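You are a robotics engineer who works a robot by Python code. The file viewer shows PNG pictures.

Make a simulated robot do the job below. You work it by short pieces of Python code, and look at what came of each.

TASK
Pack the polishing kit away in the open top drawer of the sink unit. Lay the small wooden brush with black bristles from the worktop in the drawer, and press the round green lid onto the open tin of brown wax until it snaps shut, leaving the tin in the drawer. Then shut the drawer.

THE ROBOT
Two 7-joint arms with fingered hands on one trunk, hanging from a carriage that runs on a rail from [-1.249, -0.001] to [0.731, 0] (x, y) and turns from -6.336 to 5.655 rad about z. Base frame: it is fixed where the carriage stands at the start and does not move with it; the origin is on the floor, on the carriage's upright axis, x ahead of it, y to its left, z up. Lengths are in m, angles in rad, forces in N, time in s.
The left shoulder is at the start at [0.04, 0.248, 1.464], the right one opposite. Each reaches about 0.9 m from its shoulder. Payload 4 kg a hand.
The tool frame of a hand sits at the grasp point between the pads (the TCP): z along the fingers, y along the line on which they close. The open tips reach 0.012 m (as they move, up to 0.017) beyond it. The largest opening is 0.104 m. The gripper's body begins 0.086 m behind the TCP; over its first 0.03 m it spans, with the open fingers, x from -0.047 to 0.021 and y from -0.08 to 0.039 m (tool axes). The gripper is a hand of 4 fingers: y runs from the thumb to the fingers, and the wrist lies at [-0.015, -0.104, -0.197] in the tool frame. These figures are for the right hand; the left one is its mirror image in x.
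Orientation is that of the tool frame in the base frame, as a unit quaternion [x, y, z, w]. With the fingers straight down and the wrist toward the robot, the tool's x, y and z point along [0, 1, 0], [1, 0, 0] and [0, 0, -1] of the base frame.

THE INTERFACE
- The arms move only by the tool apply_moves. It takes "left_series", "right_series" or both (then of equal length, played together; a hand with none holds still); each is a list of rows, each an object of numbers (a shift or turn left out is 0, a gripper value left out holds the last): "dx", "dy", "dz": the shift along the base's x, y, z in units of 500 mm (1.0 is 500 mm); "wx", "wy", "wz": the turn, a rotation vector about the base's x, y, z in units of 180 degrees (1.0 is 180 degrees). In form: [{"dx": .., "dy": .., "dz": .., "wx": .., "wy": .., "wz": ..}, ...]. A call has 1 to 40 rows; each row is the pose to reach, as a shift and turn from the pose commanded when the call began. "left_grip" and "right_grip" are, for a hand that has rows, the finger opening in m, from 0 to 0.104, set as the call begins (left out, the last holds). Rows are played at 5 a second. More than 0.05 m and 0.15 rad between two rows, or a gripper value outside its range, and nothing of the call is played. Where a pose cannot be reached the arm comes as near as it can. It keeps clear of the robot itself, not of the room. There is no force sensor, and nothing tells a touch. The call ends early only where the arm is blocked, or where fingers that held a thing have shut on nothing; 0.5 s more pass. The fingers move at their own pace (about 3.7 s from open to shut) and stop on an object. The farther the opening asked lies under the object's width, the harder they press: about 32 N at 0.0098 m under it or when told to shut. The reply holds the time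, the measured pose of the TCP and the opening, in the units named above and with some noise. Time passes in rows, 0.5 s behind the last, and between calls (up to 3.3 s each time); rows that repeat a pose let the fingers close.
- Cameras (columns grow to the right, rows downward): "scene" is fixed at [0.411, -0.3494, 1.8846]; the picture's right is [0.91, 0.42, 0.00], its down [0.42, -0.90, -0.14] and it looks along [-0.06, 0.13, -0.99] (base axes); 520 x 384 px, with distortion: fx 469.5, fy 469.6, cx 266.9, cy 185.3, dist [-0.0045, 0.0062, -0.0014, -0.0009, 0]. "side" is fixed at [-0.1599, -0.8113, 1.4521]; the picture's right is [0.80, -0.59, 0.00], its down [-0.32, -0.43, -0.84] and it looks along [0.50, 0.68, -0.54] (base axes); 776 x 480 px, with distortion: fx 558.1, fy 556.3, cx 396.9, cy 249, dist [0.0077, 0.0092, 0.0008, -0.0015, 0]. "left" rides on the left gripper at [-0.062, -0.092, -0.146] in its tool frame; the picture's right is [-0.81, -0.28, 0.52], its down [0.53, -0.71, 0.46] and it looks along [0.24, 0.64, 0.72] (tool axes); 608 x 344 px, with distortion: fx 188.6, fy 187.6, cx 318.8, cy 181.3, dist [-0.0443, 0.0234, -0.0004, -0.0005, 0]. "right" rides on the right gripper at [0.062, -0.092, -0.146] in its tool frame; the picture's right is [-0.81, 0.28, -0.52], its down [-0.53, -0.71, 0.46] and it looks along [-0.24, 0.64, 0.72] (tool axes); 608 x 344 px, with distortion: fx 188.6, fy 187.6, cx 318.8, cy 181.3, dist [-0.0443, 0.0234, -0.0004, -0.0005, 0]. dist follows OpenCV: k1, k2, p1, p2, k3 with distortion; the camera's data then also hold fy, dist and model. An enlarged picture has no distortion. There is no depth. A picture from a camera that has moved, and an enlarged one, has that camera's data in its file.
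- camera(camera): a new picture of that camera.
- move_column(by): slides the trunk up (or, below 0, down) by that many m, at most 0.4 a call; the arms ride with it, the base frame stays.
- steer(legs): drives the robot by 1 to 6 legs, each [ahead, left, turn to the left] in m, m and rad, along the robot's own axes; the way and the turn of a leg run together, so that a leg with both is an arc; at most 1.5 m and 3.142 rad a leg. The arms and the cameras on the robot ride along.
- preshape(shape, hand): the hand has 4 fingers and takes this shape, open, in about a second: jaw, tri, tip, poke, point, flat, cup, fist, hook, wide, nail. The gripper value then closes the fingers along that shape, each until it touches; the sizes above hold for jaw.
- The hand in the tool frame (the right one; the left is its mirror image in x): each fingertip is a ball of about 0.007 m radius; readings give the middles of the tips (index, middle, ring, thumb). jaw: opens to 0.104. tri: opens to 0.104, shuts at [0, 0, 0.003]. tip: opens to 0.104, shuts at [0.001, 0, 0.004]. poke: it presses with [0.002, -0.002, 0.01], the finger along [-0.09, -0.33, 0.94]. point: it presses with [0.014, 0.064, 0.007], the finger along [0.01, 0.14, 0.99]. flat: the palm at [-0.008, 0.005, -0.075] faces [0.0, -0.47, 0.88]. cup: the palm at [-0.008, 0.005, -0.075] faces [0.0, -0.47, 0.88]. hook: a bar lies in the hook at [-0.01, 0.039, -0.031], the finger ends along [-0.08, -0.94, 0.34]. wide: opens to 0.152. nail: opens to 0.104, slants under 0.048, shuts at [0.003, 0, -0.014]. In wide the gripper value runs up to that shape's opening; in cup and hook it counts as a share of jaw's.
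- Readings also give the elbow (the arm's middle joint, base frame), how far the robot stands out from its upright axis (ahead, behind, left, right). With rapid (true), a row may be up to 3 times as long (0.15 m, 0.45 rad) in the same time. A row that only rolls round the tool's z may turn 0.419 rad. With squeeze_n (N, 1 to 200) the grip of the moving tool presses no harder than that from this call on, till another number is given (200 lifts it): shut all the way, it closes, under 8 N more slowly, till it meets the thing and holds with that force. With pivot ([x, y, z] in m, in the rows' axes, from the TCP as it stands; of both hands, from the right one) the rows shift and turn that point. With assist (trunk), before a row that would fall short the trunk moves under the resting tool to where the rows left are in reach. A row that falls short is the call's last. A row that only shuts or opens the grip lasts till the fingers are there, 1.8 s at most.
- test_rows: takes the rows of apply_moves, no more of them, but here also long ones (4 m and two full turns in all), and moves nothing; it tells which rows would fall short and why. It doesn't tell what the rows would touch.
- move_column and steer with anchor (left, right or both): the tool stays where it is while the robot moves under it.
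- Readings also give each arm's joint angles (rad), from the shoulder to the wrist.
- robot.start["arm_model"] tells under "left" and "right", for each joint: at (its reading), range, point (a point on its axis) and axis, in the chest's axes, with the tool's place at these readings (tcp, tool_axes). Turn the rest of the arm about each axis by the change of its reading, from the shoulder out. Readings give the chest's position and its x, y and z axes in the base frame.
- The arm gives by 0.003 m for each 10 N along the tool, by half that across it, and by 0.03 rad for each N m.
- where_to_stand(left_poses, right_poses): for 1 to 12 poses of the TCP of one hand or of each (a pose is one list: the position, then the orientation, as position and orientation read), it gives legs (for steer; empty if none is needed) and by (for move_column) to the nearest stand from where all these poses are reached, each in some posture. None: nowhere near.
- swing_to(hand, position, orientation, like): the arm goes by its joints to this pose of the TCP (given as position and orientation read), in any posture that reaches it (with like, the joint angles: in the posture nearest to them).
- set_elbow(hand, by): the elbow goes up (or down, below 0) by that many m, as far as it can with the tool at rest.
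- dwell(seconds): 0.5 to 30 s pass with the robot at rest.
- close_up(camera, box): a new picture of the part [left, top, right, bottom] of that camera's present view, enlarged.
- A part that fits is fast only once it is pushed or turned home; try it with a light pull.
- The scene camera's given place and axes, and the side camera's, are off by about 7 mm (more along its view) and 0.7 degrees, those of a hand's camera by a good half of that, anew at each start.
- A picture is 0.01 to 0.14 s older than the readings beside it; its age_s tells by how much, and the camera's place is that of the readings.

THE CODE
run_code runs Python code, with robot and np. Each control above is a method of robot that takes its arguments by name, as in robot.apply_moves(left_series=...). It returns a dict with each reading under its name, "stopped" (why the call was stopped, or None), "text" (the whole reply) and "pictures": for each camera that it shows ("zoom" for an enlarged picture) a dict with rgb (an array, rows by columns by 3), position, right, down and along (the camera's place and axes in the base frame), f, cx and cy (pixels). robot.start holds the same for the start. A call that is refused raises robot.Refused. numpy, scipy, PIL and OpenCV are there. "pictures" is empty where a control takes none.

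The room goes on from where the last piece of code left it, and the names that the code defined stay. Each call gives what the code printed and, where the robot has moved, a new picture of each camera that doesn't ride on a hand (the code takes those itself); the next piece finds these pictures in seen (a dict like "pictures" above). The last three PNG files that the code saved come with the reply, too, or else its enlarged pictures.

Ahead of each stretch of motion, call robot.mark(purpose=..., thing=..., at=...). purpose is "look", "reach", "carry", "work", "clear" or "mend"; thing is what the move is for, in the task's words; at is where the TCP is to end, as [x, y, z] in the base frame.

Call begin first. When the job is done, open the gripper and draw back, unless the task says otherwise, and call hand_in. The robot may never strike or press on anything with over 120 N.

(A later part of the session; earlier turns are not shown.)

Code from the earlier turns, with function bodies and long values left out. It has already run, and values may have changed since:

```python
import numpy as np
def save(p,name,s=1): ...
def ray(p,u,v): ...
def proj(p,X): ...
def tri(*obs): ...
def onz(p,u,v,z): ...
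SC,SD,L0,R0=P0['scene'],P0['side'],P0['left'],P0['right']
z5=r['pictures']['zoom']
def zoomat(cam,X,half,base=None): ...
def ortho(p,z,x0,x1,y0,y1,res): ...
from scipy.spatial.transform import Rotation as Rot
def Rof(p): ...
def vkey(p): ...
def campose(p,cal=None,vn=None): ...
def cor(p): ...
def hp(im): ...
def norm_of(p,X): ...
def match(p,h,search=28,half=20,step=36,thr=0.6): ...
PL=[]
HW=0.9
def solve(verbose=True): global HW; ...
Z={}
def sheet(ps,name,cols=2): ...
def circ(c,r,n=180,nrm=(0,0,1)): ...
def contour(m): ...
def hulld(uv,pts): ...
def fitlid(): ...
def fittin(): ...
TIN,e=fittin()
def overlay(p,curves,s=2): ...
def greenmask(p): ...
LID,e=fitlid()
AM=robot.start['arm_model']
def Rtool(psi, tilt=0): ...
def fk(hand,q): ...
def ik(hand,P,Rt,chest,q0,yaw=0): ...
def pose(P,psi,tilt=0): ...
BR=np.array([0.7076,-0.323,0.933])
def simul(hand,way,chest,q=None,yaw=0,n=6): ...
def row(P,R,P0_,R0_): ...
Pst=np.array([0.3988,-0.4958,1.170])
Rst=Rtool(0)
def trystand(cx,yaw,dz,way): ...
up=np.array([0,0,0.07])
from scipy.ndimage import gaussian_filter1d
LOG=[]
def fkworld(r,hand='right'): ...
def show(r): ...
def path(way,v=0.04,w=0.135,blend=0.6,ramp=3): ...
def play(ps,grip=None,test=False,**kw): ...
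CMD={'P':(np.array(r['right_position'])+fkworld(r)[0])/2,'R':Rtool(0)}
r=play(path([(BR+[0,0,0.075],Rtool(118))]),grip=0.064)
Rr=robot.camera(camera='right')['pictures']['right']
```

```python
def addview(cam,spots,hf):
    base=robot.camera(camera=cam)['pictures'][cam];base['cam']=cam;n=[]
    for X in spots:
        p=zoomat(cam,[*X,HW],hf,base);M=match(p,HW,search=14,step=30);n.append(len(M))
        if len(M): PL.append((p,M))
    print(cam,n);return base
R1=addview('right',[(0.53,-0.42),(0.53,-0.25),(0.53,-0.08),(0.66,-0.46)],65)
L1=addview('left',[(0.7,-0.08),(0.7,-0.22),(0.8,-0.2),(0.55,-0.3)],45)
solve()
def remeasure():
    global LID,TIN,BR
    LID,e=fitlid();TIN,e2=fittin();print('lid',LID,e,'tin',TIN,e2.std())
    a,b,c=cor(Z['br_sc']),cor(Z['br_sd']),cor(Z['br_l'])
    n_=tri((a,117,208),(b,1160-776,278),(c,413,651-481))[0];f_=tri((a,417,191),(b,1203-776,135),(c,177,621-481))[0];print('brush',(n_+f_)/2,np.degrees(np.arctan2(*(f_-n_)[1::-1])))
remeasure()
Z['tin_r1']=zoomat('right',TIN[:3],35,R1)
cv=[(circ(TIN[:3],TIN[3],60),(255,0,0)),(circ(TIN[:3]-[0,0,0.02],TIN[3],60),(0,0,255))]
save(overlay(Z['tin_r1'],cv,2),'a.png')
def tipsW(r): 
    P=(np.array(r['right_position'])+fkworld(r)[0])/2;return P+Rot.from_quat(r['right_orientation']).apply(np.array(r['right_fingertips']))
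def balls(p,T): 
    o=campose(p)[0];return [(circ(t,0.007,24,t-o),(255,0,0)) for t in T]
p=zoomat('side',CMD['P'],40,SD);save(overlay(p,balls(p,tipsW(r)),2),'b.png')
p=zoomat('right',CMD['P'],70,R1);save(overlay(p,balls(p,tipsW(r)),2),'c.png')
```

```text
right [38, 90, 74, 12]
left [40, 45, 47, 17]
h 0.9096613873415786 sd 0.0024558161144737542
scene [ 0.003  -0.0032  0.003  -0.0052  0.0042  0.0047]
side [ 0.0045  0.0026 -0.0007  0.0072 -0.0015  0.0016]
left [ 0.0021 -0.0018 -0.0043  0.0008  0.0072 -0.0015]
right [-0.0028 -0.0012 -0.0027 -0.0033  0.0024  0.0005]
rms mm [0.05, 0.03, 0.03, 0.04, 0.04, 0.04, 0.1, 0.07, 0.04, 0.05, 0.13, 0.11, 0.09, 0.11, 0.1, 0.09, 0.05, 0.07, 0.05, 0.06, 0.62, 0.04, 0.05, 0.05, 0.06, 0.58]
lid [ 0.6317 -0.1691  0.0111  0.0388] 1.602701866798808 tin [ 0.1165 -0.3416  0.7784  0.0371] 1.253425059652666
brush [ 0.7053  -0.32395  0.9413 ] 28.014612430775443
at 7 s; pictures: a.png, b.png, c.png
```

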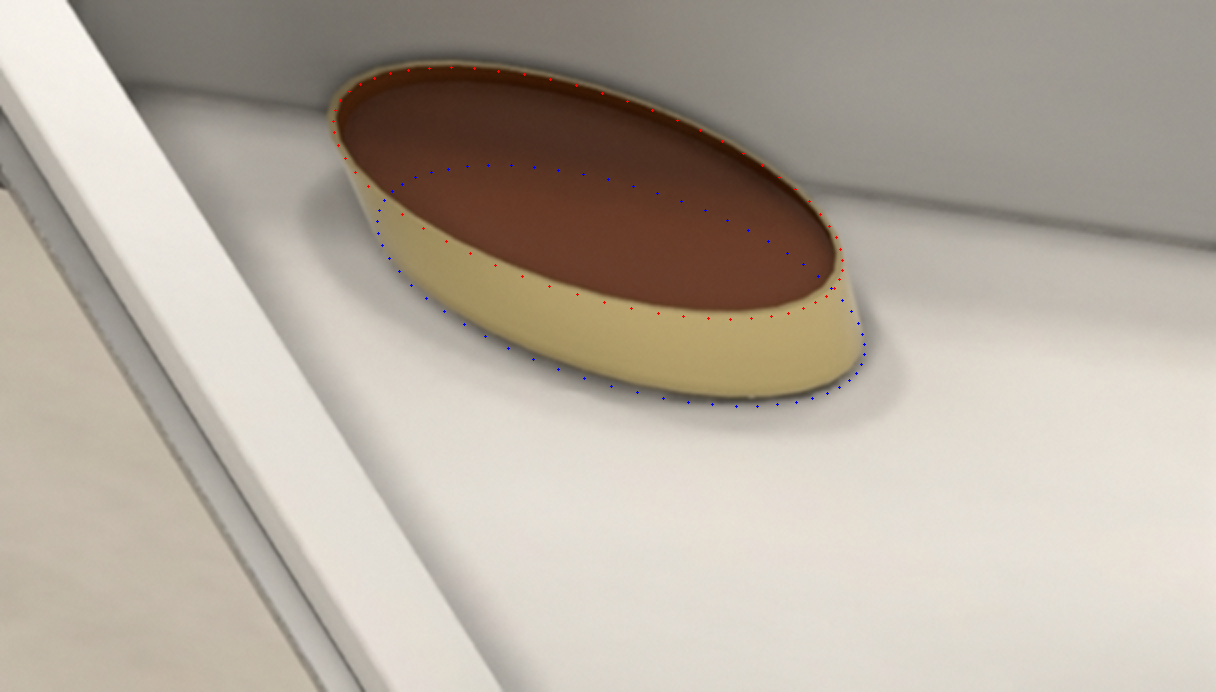

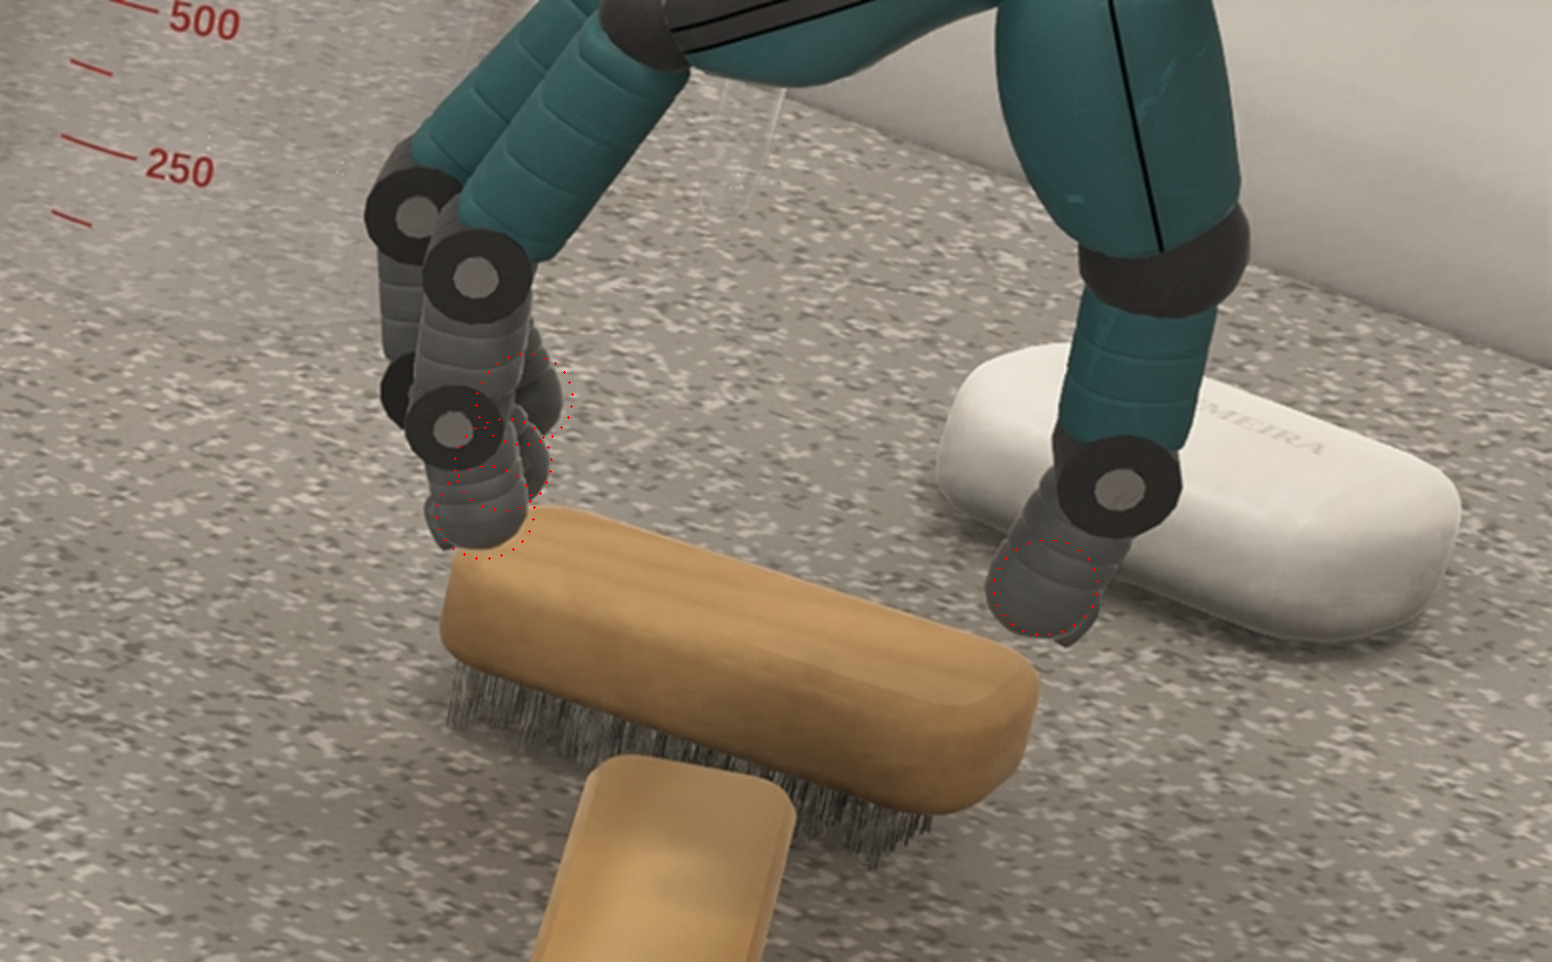

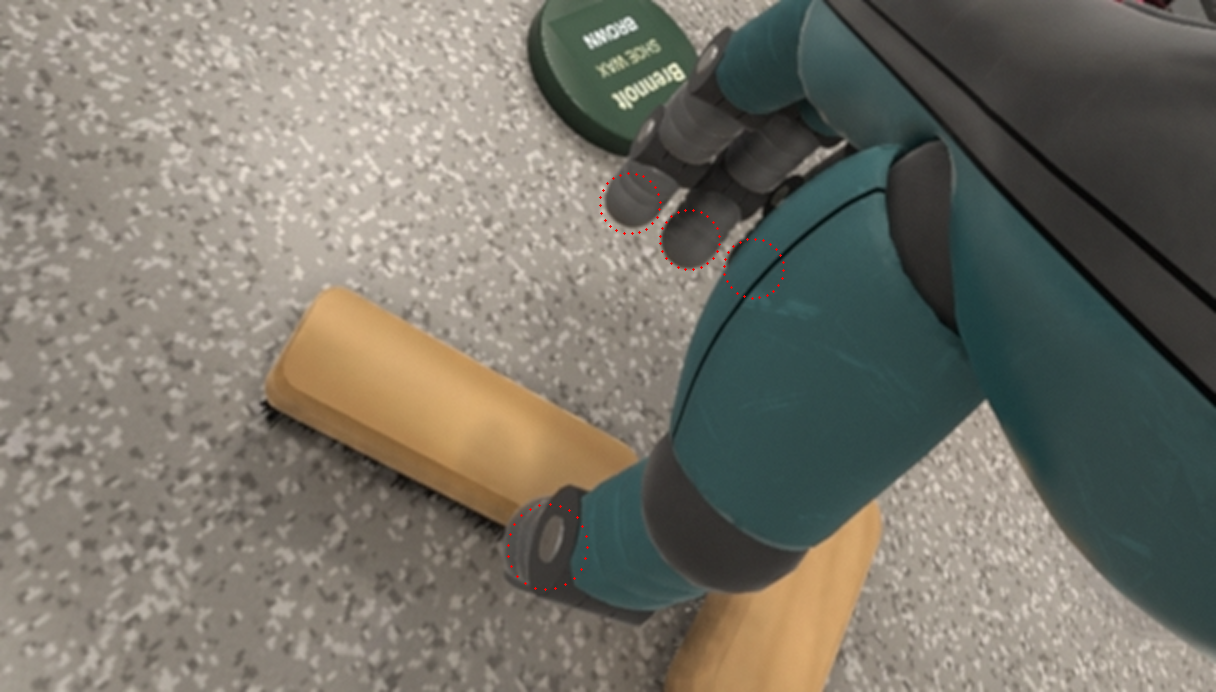

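```python
p1=zoomat('left',[0.77,-0.29,0.925],29,L1);p2=zoomat('right',[0.81,-0.29,0.925],40,R1);p3=zoomat('side',[0.73,-0.31,0.925],40,SD)
sheet([p1,p2,p3],'a.png')
print(play(path([([0.7035,-0.325,0.936],Rtool(118))],v=0.02),test=True))
```

```text
a.png cell 776 481
6 every row is in reach
right fingertips at the last pose, as now bent (base frame): [[0.68, -0.293, 0.931], [0.695, -0.285, 0.931], [0.709, -0.278, 0.935], [0.722, -0.36, 0.932]]
None
at 7 s; pictures: scene, side, a.png
```

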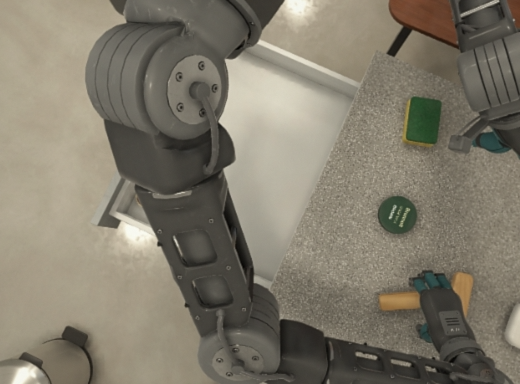

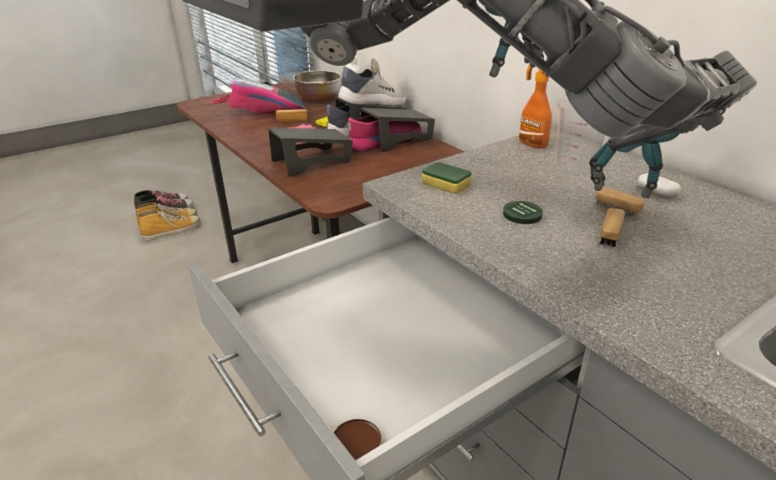

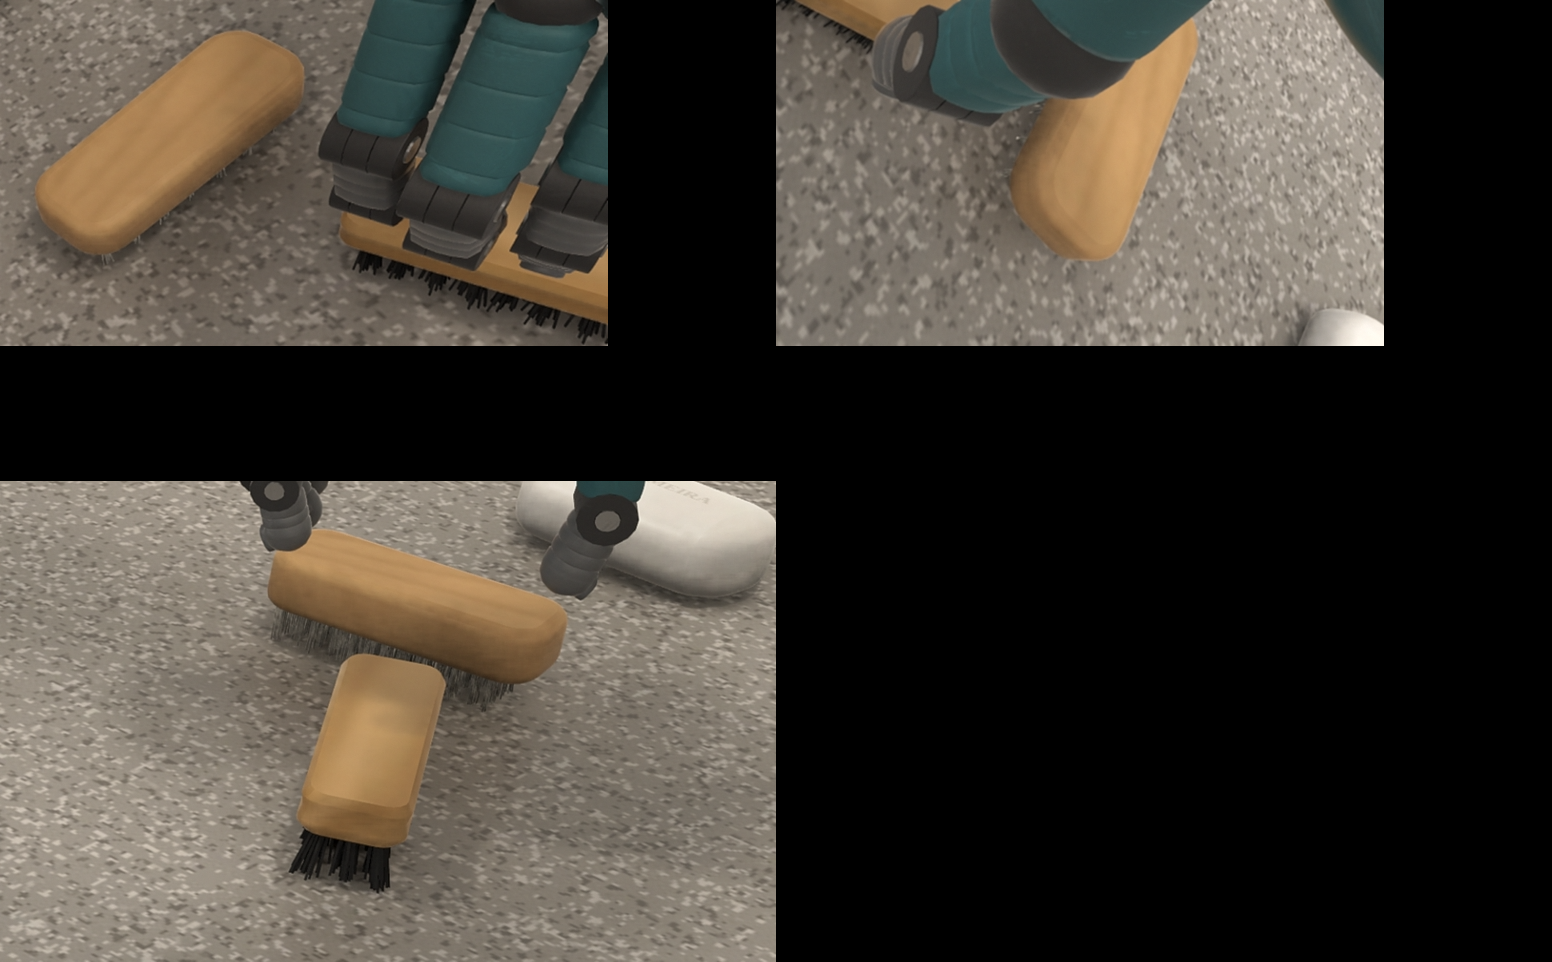

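```python
robot.mark(purpose='reach',thing='small wooden brush with black bristles',at=[0.7035,-0.325,0.9355])
r=play(path([([0.7035,-0.325,0.9355],Rtool(118))],v=0.02))
r=play([(CMD['P'],CMD['R'])],grip=0.0,squeeze_n=14)
R2=robot.camera(camera='right')['pictures']['right'];R2['cam']='right'
sheet([zoomat('side',CMD['P'],40,SD),zoomat('right',CMD['P'],70,R2)],'a.png')
```

```text
t 9.1 stopped None | pos [0.7041, -0.3259, 0.9345] fk [ 0.7047 -0.3267  0.9333] cmd [ 0.7035 -0.325   0.9355] rot err [0.001 0.002 0.   ] gap 0.0624
   tips [[0.006, 0.0387, 0.0044], [-0.011, 0.0388, 0.0037], [-0.0273, 0.0388, -0.0004], [-0.0004, -0.0404, 0.0028]] 
   q [0.625, 0.648, -0.777, 0.965, -1.62, 1.532, 1.094] elbow [0.437, -0.4257, 1.2586] chest [0.2215, -0.0002, 1.4637]
t 11.4 stopped None | pos [0.7041, -0.3255, 0.9343] fk [ 0.7039 -0.326   0.9328] cmd [ 0.7035 -0.325   0.9355] rot err [ 0.001  0.002 -0.002] gap 0.0268
   tips [[0.0061, 0.0206, 0.0043], [-0.0111, 0.0173, 0.0042], [-0.0279, 0.0166, -0.0003], [0.0009, -0.0222, 0.0026]] 
   q [0.623, 0.648, -0.777, 0.967, -1.62, 1.531, 1.096] elbow [0.4378, -0.427, 1.2559] chest [0.2214, -0.0002, 1.4637]
a.png cell 776 481
at 11 s; pictures: scene, side, a.png
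```

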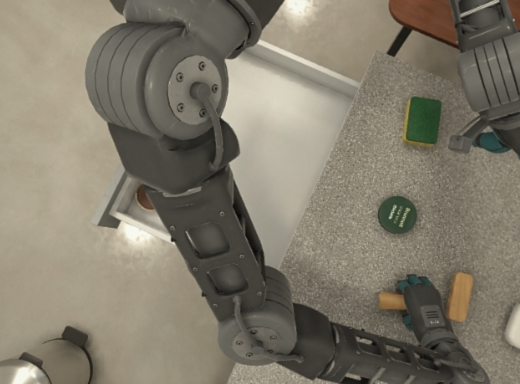

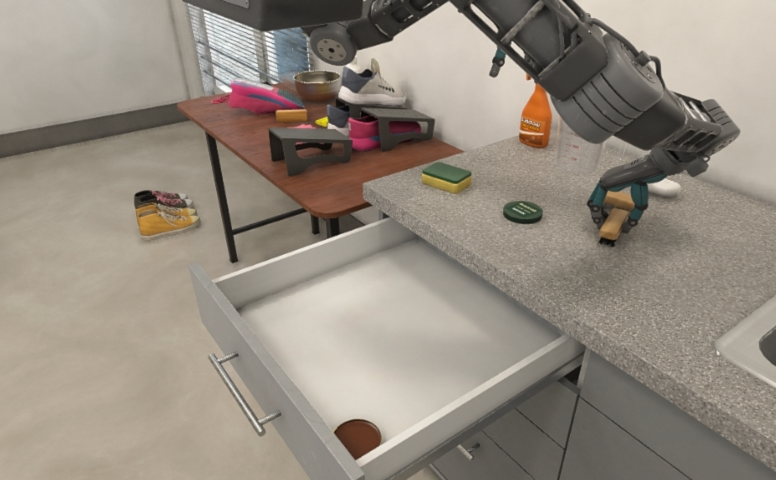

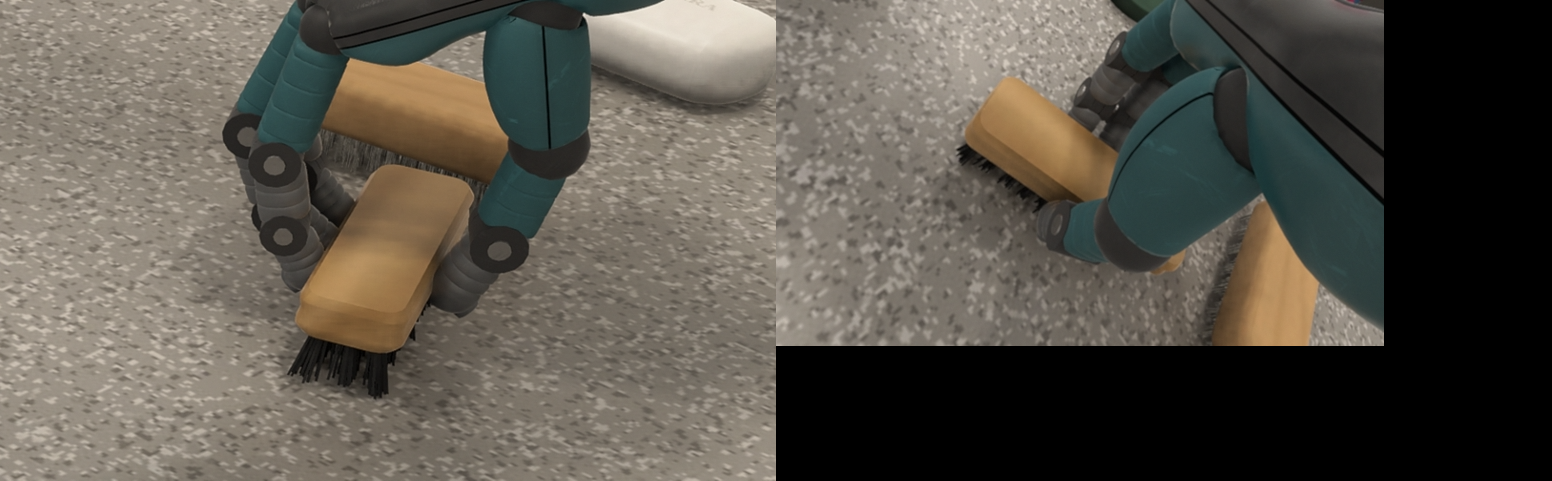

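```python
R2=addview('right',[(0.53,-0.42),(0.53,-0.25),(0.6,-0.33),(0.7,-0.44)],70)
ps=path([([0.695,-0.32,0.985],Rtool(118)),([0.36,-0.13,0.975],Rtool(90)),([0.29,-0.11,0.87],Rtool(90)),([0.29,-0.11,0.792],Rtool(90))],v=0.036,blend=0.7)
txt=robot.test_rows(right_series=[row(P,R,CMD['P'],CMD['R']) for P,R in ps])['text'];print(len(ps),txt)
if txt.startswith('every'):
    robot.mark(purpose='carry',thing='small wooden brush with black bristles',at=[0.29,-0.11,0.785])
    r=play(ps)
    R3=robot.camera(camera='right')['pictures']['right'];R3['cam']='right'
    sheet([zoomat('side',CMD['P'],40,SD),R3],'a.png')
```

```text
right [30, 88, 66, 7]
20 every row is in reach
right fingertips at the last pose, as now bent (base frame): [[0.284, -0.09, 0.787], [0.301, -0.092, 0.787], [0.318, -0.093, 0.791], [0.289, -0.132, 0.788]]
t 15.9 stopped None | pos [0.2901, -0.1091, 0.7915] fk [ 0.2905 -0.1095  0.7914] cmd [ 0.29  -0.11   0.792] rot err [0.002 0.002 0.002] gap 0.0248
   tips [[0.0052, 0.0188, 0.0044], [-0.0111, 0.0173, 0.0042], [-0.0279, 0.0166, -0.0003], [0.0002, -0.023, 0.0027]] 
   q [-0.358, 0.756, -0.993, 1.758, -2.384, 0.433, 2.131] elbow [0.1862, -0.4535, 1.2214] chest [0.2215, -0.0002, 1.4642]
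a.png cell 776 481
at 16 s; pictures: scene, side, a.png
```

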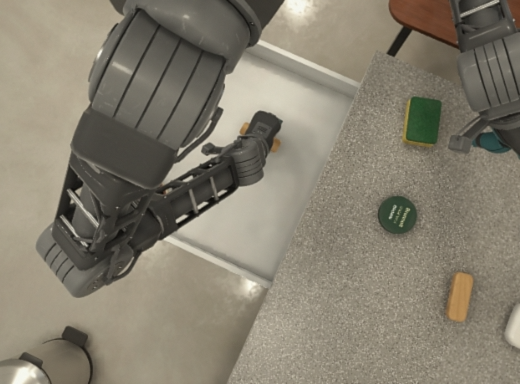

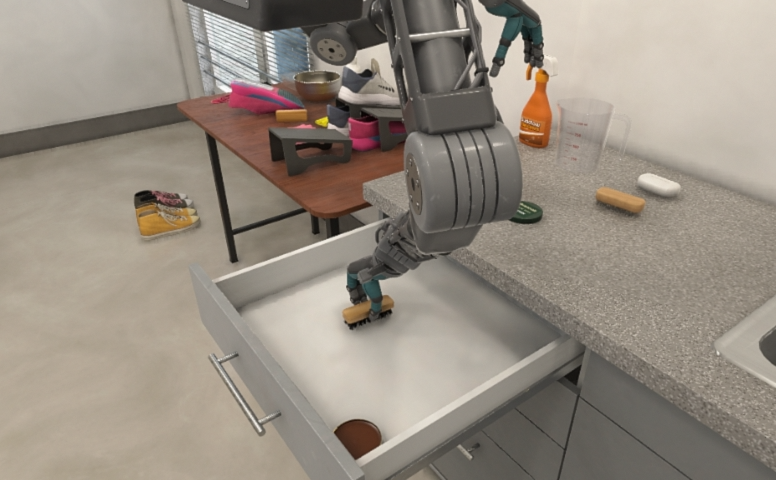

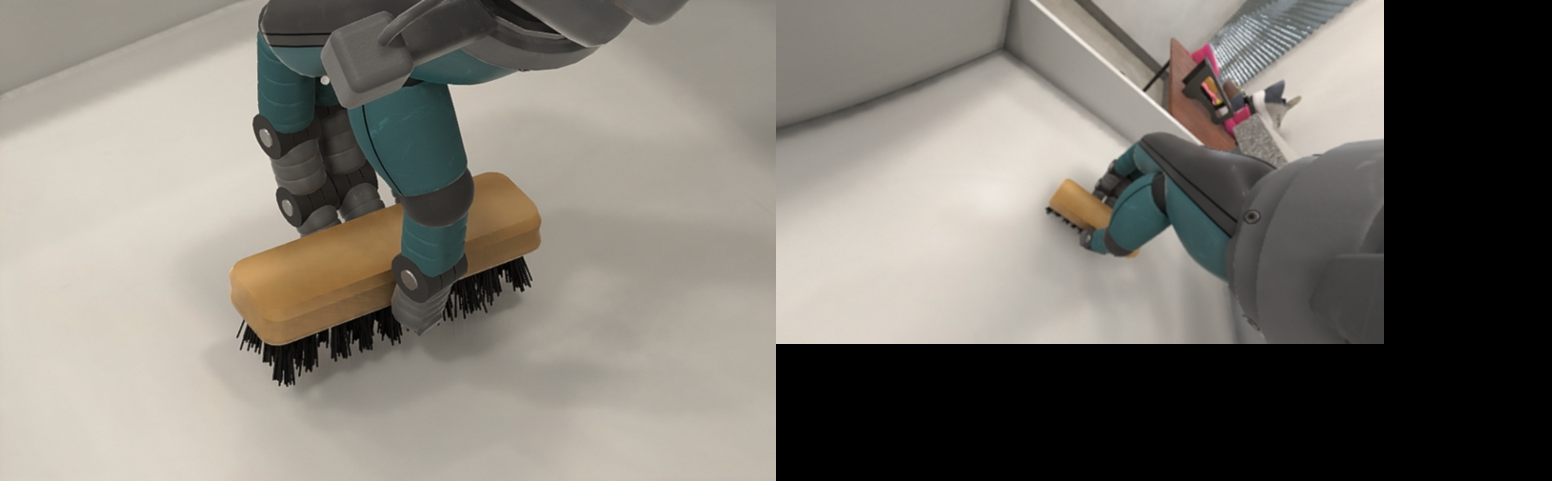

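```python
solve();remeasure()
pa=zoomat('side',CMD['P'],40,SD);pb=zoomat('right',CMD['P']+[-0.03,0,0],40,R3);pc=zoomat('right',[0.075,0.08,0.79],40,R3);pd=zoomat('left',CMD['P'],40)
sheet([pa,pb,pc,pd],'a.png')
print(tri((cor(R3),228,50),(cor(z5),238,48),(cor(R1),251,42.5)))
```

```text
h 0.9086841300797392 sd 0.002344520799957665
scene [ 0.0026 -0.0036  0.0017 -0.0053  0.0041  0.0046]
side [ 0.0039  0.0034 -0.0026  0.0072 -0.0016  0.0015]
left [ 0.0019 -0.0014 -0.0044  0.0009  0.0071 -0.0016]
right [-0.0026 -0.0006 -0.0033 -0.0035  0.0023  0.0006]
rms mm [0.05, 0.03, 0.03, 0.04, 0.04, 0.04, 0.1, 0.07, 0.04, 0.05, 0.13, 0.11, 0.09, 0.11, 0.1, 0.08, 0.05, 0.07, 0.05, 0.06, 0.62, 0.04, 0.04, 0.05, 0.06, 0.58, 0.05, 0.06, 0.07, 0.05]
lid [ 0.6318 -0.1688  0.0111  0.0389] 1.6024226196853188 tin [ 0.1154 -0.3417  0.7771  0.0372] 1.253425059652666
brush [ 0.70555 -0.32395  0.9404 ] 27.987453190755993
a.png cell 776 481
(array([0.0739, 0.077 , 0.76  ]), [0.0036, 0.002, 0.0033])
at 16 s; pictures: a.png
```

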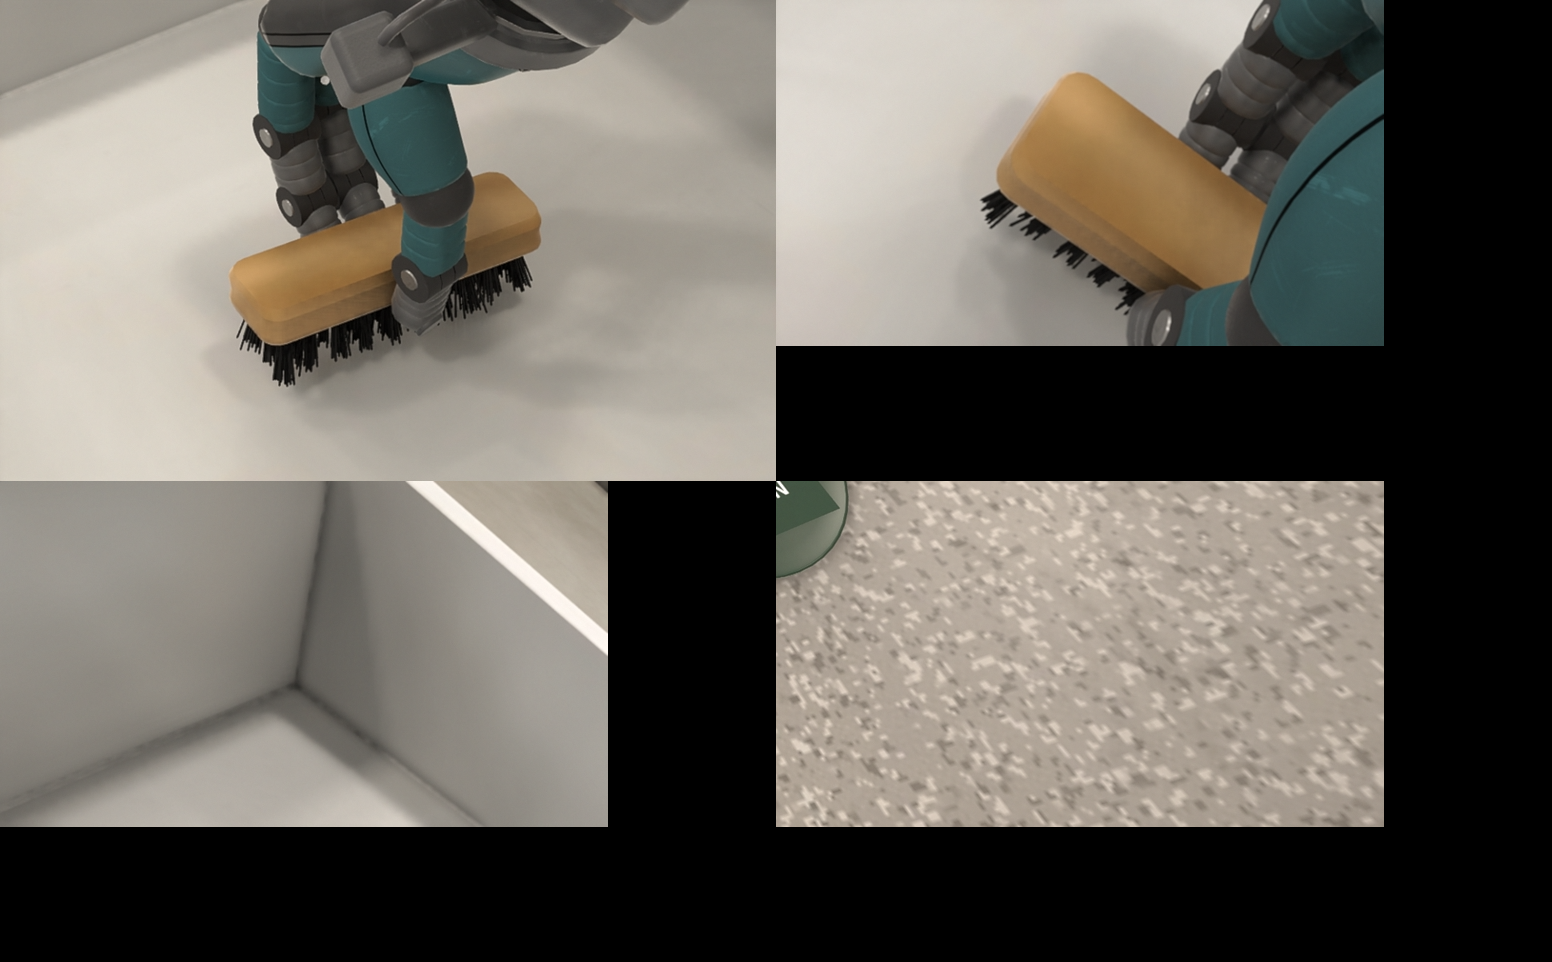

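```python
def ony(p,u,v,y):
    o,d=ray(cor(p),u,v);return (o+d*(y-o[1])/d[1]).round(4)
b1=ony(pa,285,385,-0.124);b2=ony(pa,522,290,-0.122);print(b1,b2,ony(pa,385,310,-0.127))
zb=(b1[2]+b2[2])/2;dz=float(np.clip(zb-0.759,0.008,0.016));print('down by',dz)
r=play(path([(CMD['P']-[0,0,dz],Rtool(90))],v=0.008,ramp=2))
robot.mark(purpose='clear',thing='small wooden brush with black bristles',at=[0.29,-0.11,0.87])
r=play([(CMD['P'],CMD['R'])],grip=0.055)
save(zoomat('side',CMD['P'],40,SD),'a.png')
```

```text
[ 0.2444 -0.124   0.7703] [ 0.3364 -0.122   0.7624] [ 0.2802 -0.127   0.7846]
down by 0.008
t 16.7 stopped None | pos [0.2903, -0.1102, 0.7832] fk [ 0.2904 -0.1105  0.7828] cmd [ 0.29  -0.11   0.784] rot err [ 0.002 -0.     0.002] gap 0.0248
   tips [[0.0052, 0.0188, 0.0044], [-0.0111, 0.0173, 0.0042], [-0.0279, 0.0166, -0.0003], [0.0002, -0.023, 0.0027]] 
   q [-0.344, 0.744, -1.005, 1.723, -2.361, 0.417, 2.107] elbow [0.1845, -0.4476, 1.219] chest [0.2214, -0.0002, 1.4642]
t 17.9 stopped None | pos [0.2902, -0.1105, 0.7831] fk [ 0.2892 -0.11    0.7829] cmd [ 0.29  -0.11   0.784] rot err [0.    0.002 0.004] gap 0.0543
   tips [[0.0064, 0.0344, 0.0043], [-0.0107, 0.0349, 0.0035], [-0.0275, 0.0346, -0.0005], [0.0, -0.0366, 0.0034]] 
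   q [-0.344, 0.744, -1.007, 1.723, -2.36, 0.417, 2.107] elbow [0.1845, -0.4476, 1.219] chest [0.2214, -0.0002, 1.4642]
at 18 s; pictures: scene, side, a.png
```

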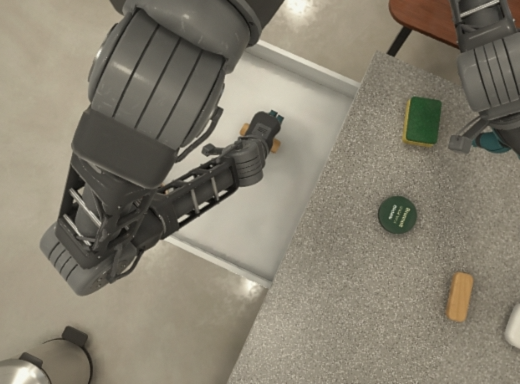

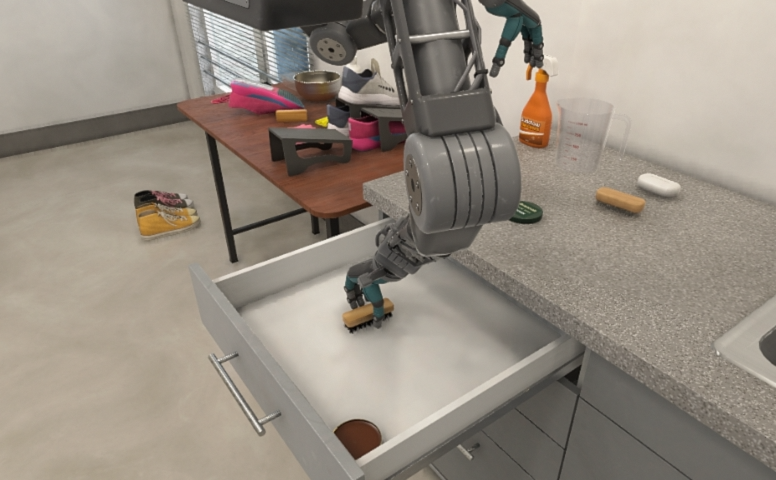

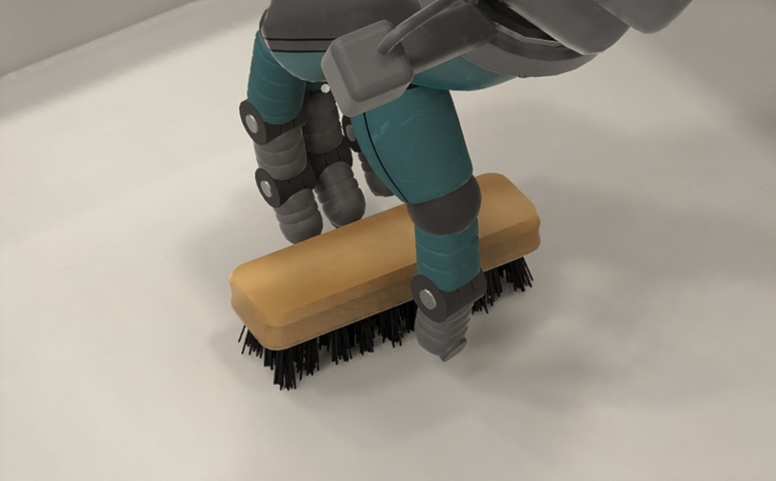

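```python
def go(way,grip=None,kw={},**pk):
    ps=path(way,**pk)
    txt=robot.test_rows(right_series=[row(P,R,CMD['P'],CMD['R']) for P,R in ps])['text']
    if not txt.startswith('every'): print('NOT PLAYED',txt);return None
    return play(ps,grip=grip,**kw)
robot.mark(purpose='reach',thing='round green lid',at=[0.630,-0.169,0.921])
r=go([([0.29,-0.11,0.87],Rtool(90)),([0.37,-0.125,0.975],Rtool(90)),([0.58,-0.165,0.98],Rtool(90)),([0.630,-0.168,0.955],Rtool(90))],grip=0.104,v=0.04,blend=0.7)
if r:
    r=robot.preshape(shape='tri',hand='right');show(r)
    R4=addview('right',[(0.52,-0.3),(0.52,-0.15),(0.6,-0.28),(0.55,-0.02)],70)
    solve();remeasure()
    cv=[(circ([LID[0],LID[1],HW+LID[2]],LID[3],60),(255,255,0))]
    ps_=[zoomat('side',CMD['P']-[0,0,0.01],40,SD),zoomat('right',CMD['P'],70,R4),zoomat('left',CMD['P'],40),zoomat('scene',CMD['P'],40,SC)]
    sheet([overlay(p,cv+balls(p,tipsW(r)),1) for p in ps_],'a.png')
```

```text
t 21.4 stopped None | pos [0.6291, -0.1693, 0.9546] fk [ 0.6307 -0.1691  0.9537] cmd [ 0.63  -0.168  0.955] rot err [0.002 0.002 0.004] gap 0.1032
   tips [[0.0059, 0.0571, 0.0028], [-0.0109, 0.0594, 0.0043], [-0.0276, 0.0606, -0.0001], [0.0, -0.0601, 0.0019]] 
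   q [0.255, 0.723, -0.698, 1.681, -1.829, 1.117, 1.977] elbow [0.3451, -0.4467, 1.2261] chest [0.2214, -0.0003, 1.4641]
t 22.3 stopped None | pos [0.6286, -0.1692, 0.9545] fk [ 0.6302 -0.1693  0.953 ] cmd [ 0.63  -0.168  0.955] rot err [-0.002  0.002  0.002] gap 0.1035
   tips [[0.0091, 0.0581, 0.0037], [-0.008, 0.0591, 0.0038], [-0.0255, -0.0075, -0.0513], [0.0, -0.0601, 0.0019]] 
   q [0.253, 0.724, -0.698, 1.682, -1.831, 1.115, 1.979] elbow [0.3468, -0.4511, 1.2229] chest [0.2214, -0.0002, 1.4641]
right [7, 36, 6, 33]
h 0.9083575849571651 sd 0.0022421123221589077
scene [ 0.0027 -0.0036  0.0013 -0.0054  0.0036  0.0034]
side [ 0.0046  0.0038 -0.0035  0.0071 -0.0026  0.0009]
left [ 0.0019 -0.0011 -0.0046  0.0003  0.0066 -0.0024]
right [-0.0022 -0.0005 -0.0032 -0.0031  0.0022 -0.0003]
rms mm [0.05, 0.03, 0.03, 0.04, 0.04, 0.04, 0.1, 0.07, 0.04, 0.05, 0.13, 0.11, 0.09, 0.11, 0.1, 0.08, 0.05, 0.07, 0.05, 0.06, 0.62, 0.04, 0.05, 0.05, 0.06, 0.58, 0.05, 0.06, 0.07, 0.04, 0.05, 0.05, 0.04, 0.06]
lid [ 0.6316 -0.1685  0.0111  0.0389] 1.6027312566296825 tin [ 0.115  -0.3423  0.7768  0.0372] 1.2500578499010249
brush [ 0.7056  -0.32375  0.9401 ] 28.062301623176495
a.png cell 776 481
at 22 s; pictures: scene, side, a.png
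```

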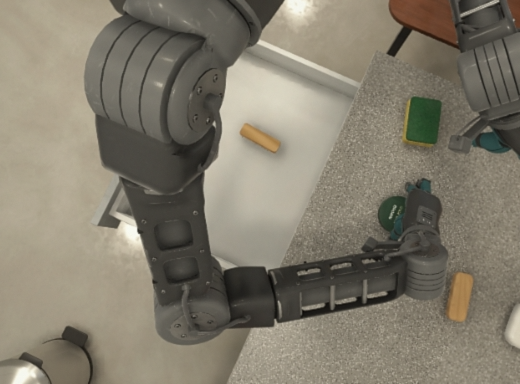

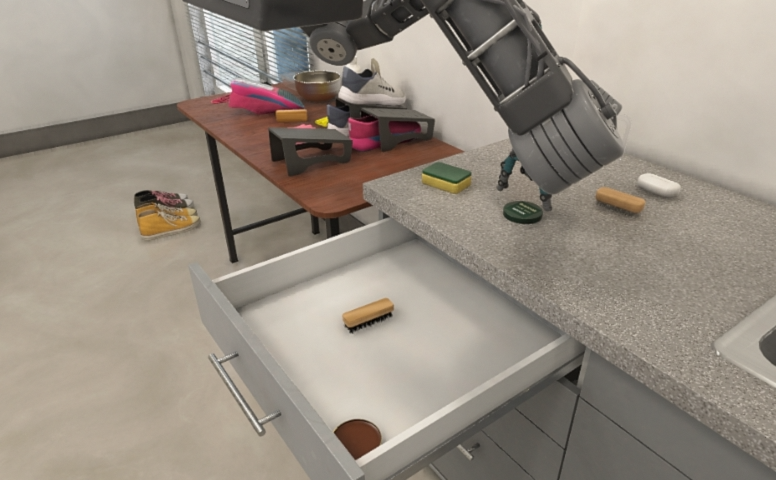

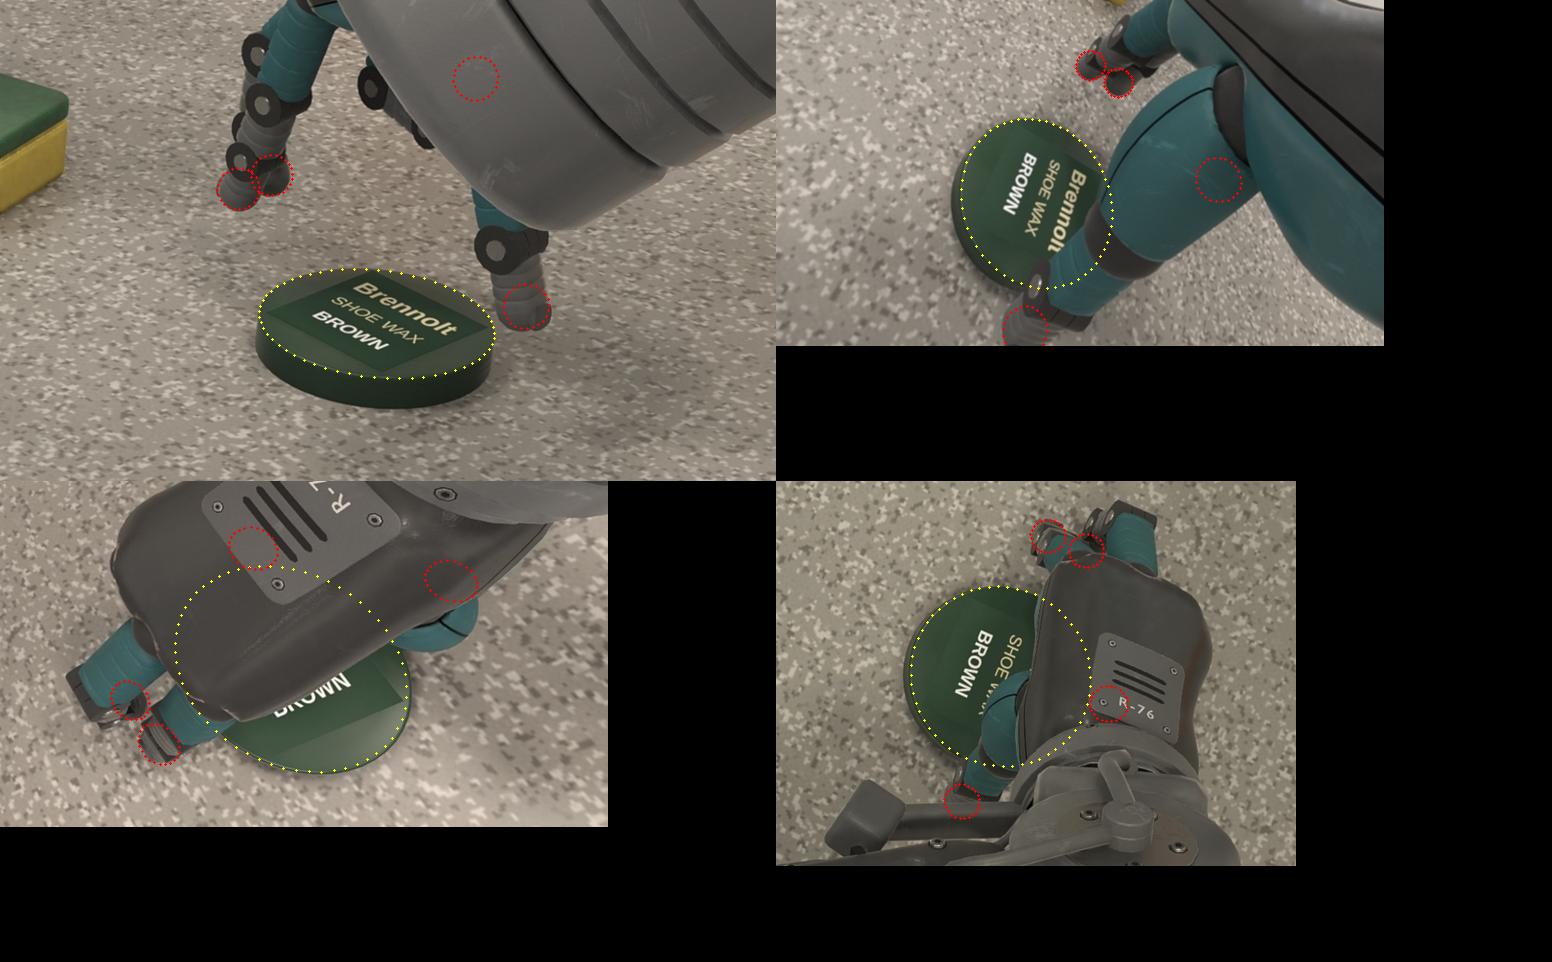

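```python
robot.mark(purpose='reach',thing='round green lid',at=[0.632,-0.168,0.920])
r=go([([0.6325,-0.1668,0.9208],Rtool(90))],grip=0.092,v=0.012,ramp=2)
R5=robot.camera(camera='right')['pictures']['right'];R5['cam']='right'
p=zoomat('side',CMD['P'],40,SD);save(overlay(p,balls(p,tipsW(r)),2),'a.png')
p=zoomat('right',CMD['P'],60,R5);save(overlay(p,cv+balls(p,tipsW(r)),2),'b.png')
print(tipsW(r),HW)
```

```text
t 23.4 stopped None | pos [0.6326, -0.1665, 0.9208] fk [ 0.6333 -0.1669  0.9212] cmd [ 0.6325 -0.1668  0.9208] rot err [0.004 0.002 0.004] gap 0.0906
   tips [[0.0094, 0.0529, 0.0041], [-0.009, 0.053, 0.0045], [-0.0256, -0.0072, -0.055], [-0.0003, -0.0537, 0.0029]] 
   q [0.255, 0.674, -0.719, 1.578, -1.831, 1.079, 1.904] elbow [0.349, -0.4336, 1.2111] chest [0.2215, -0.0002, 1.4642]
[[ 0.62333982 -0.11380928  0.91714202]
 [ 0.64173843 -0.11363401  0.91670577]
 [ 0.6586983  -0.17400434  0.97593107]
 [ 0.6334681  -0.22037353  0.91789587]] 0.9083575849571651
at 23 s; pictures: scene, side, a.png, b.png
```

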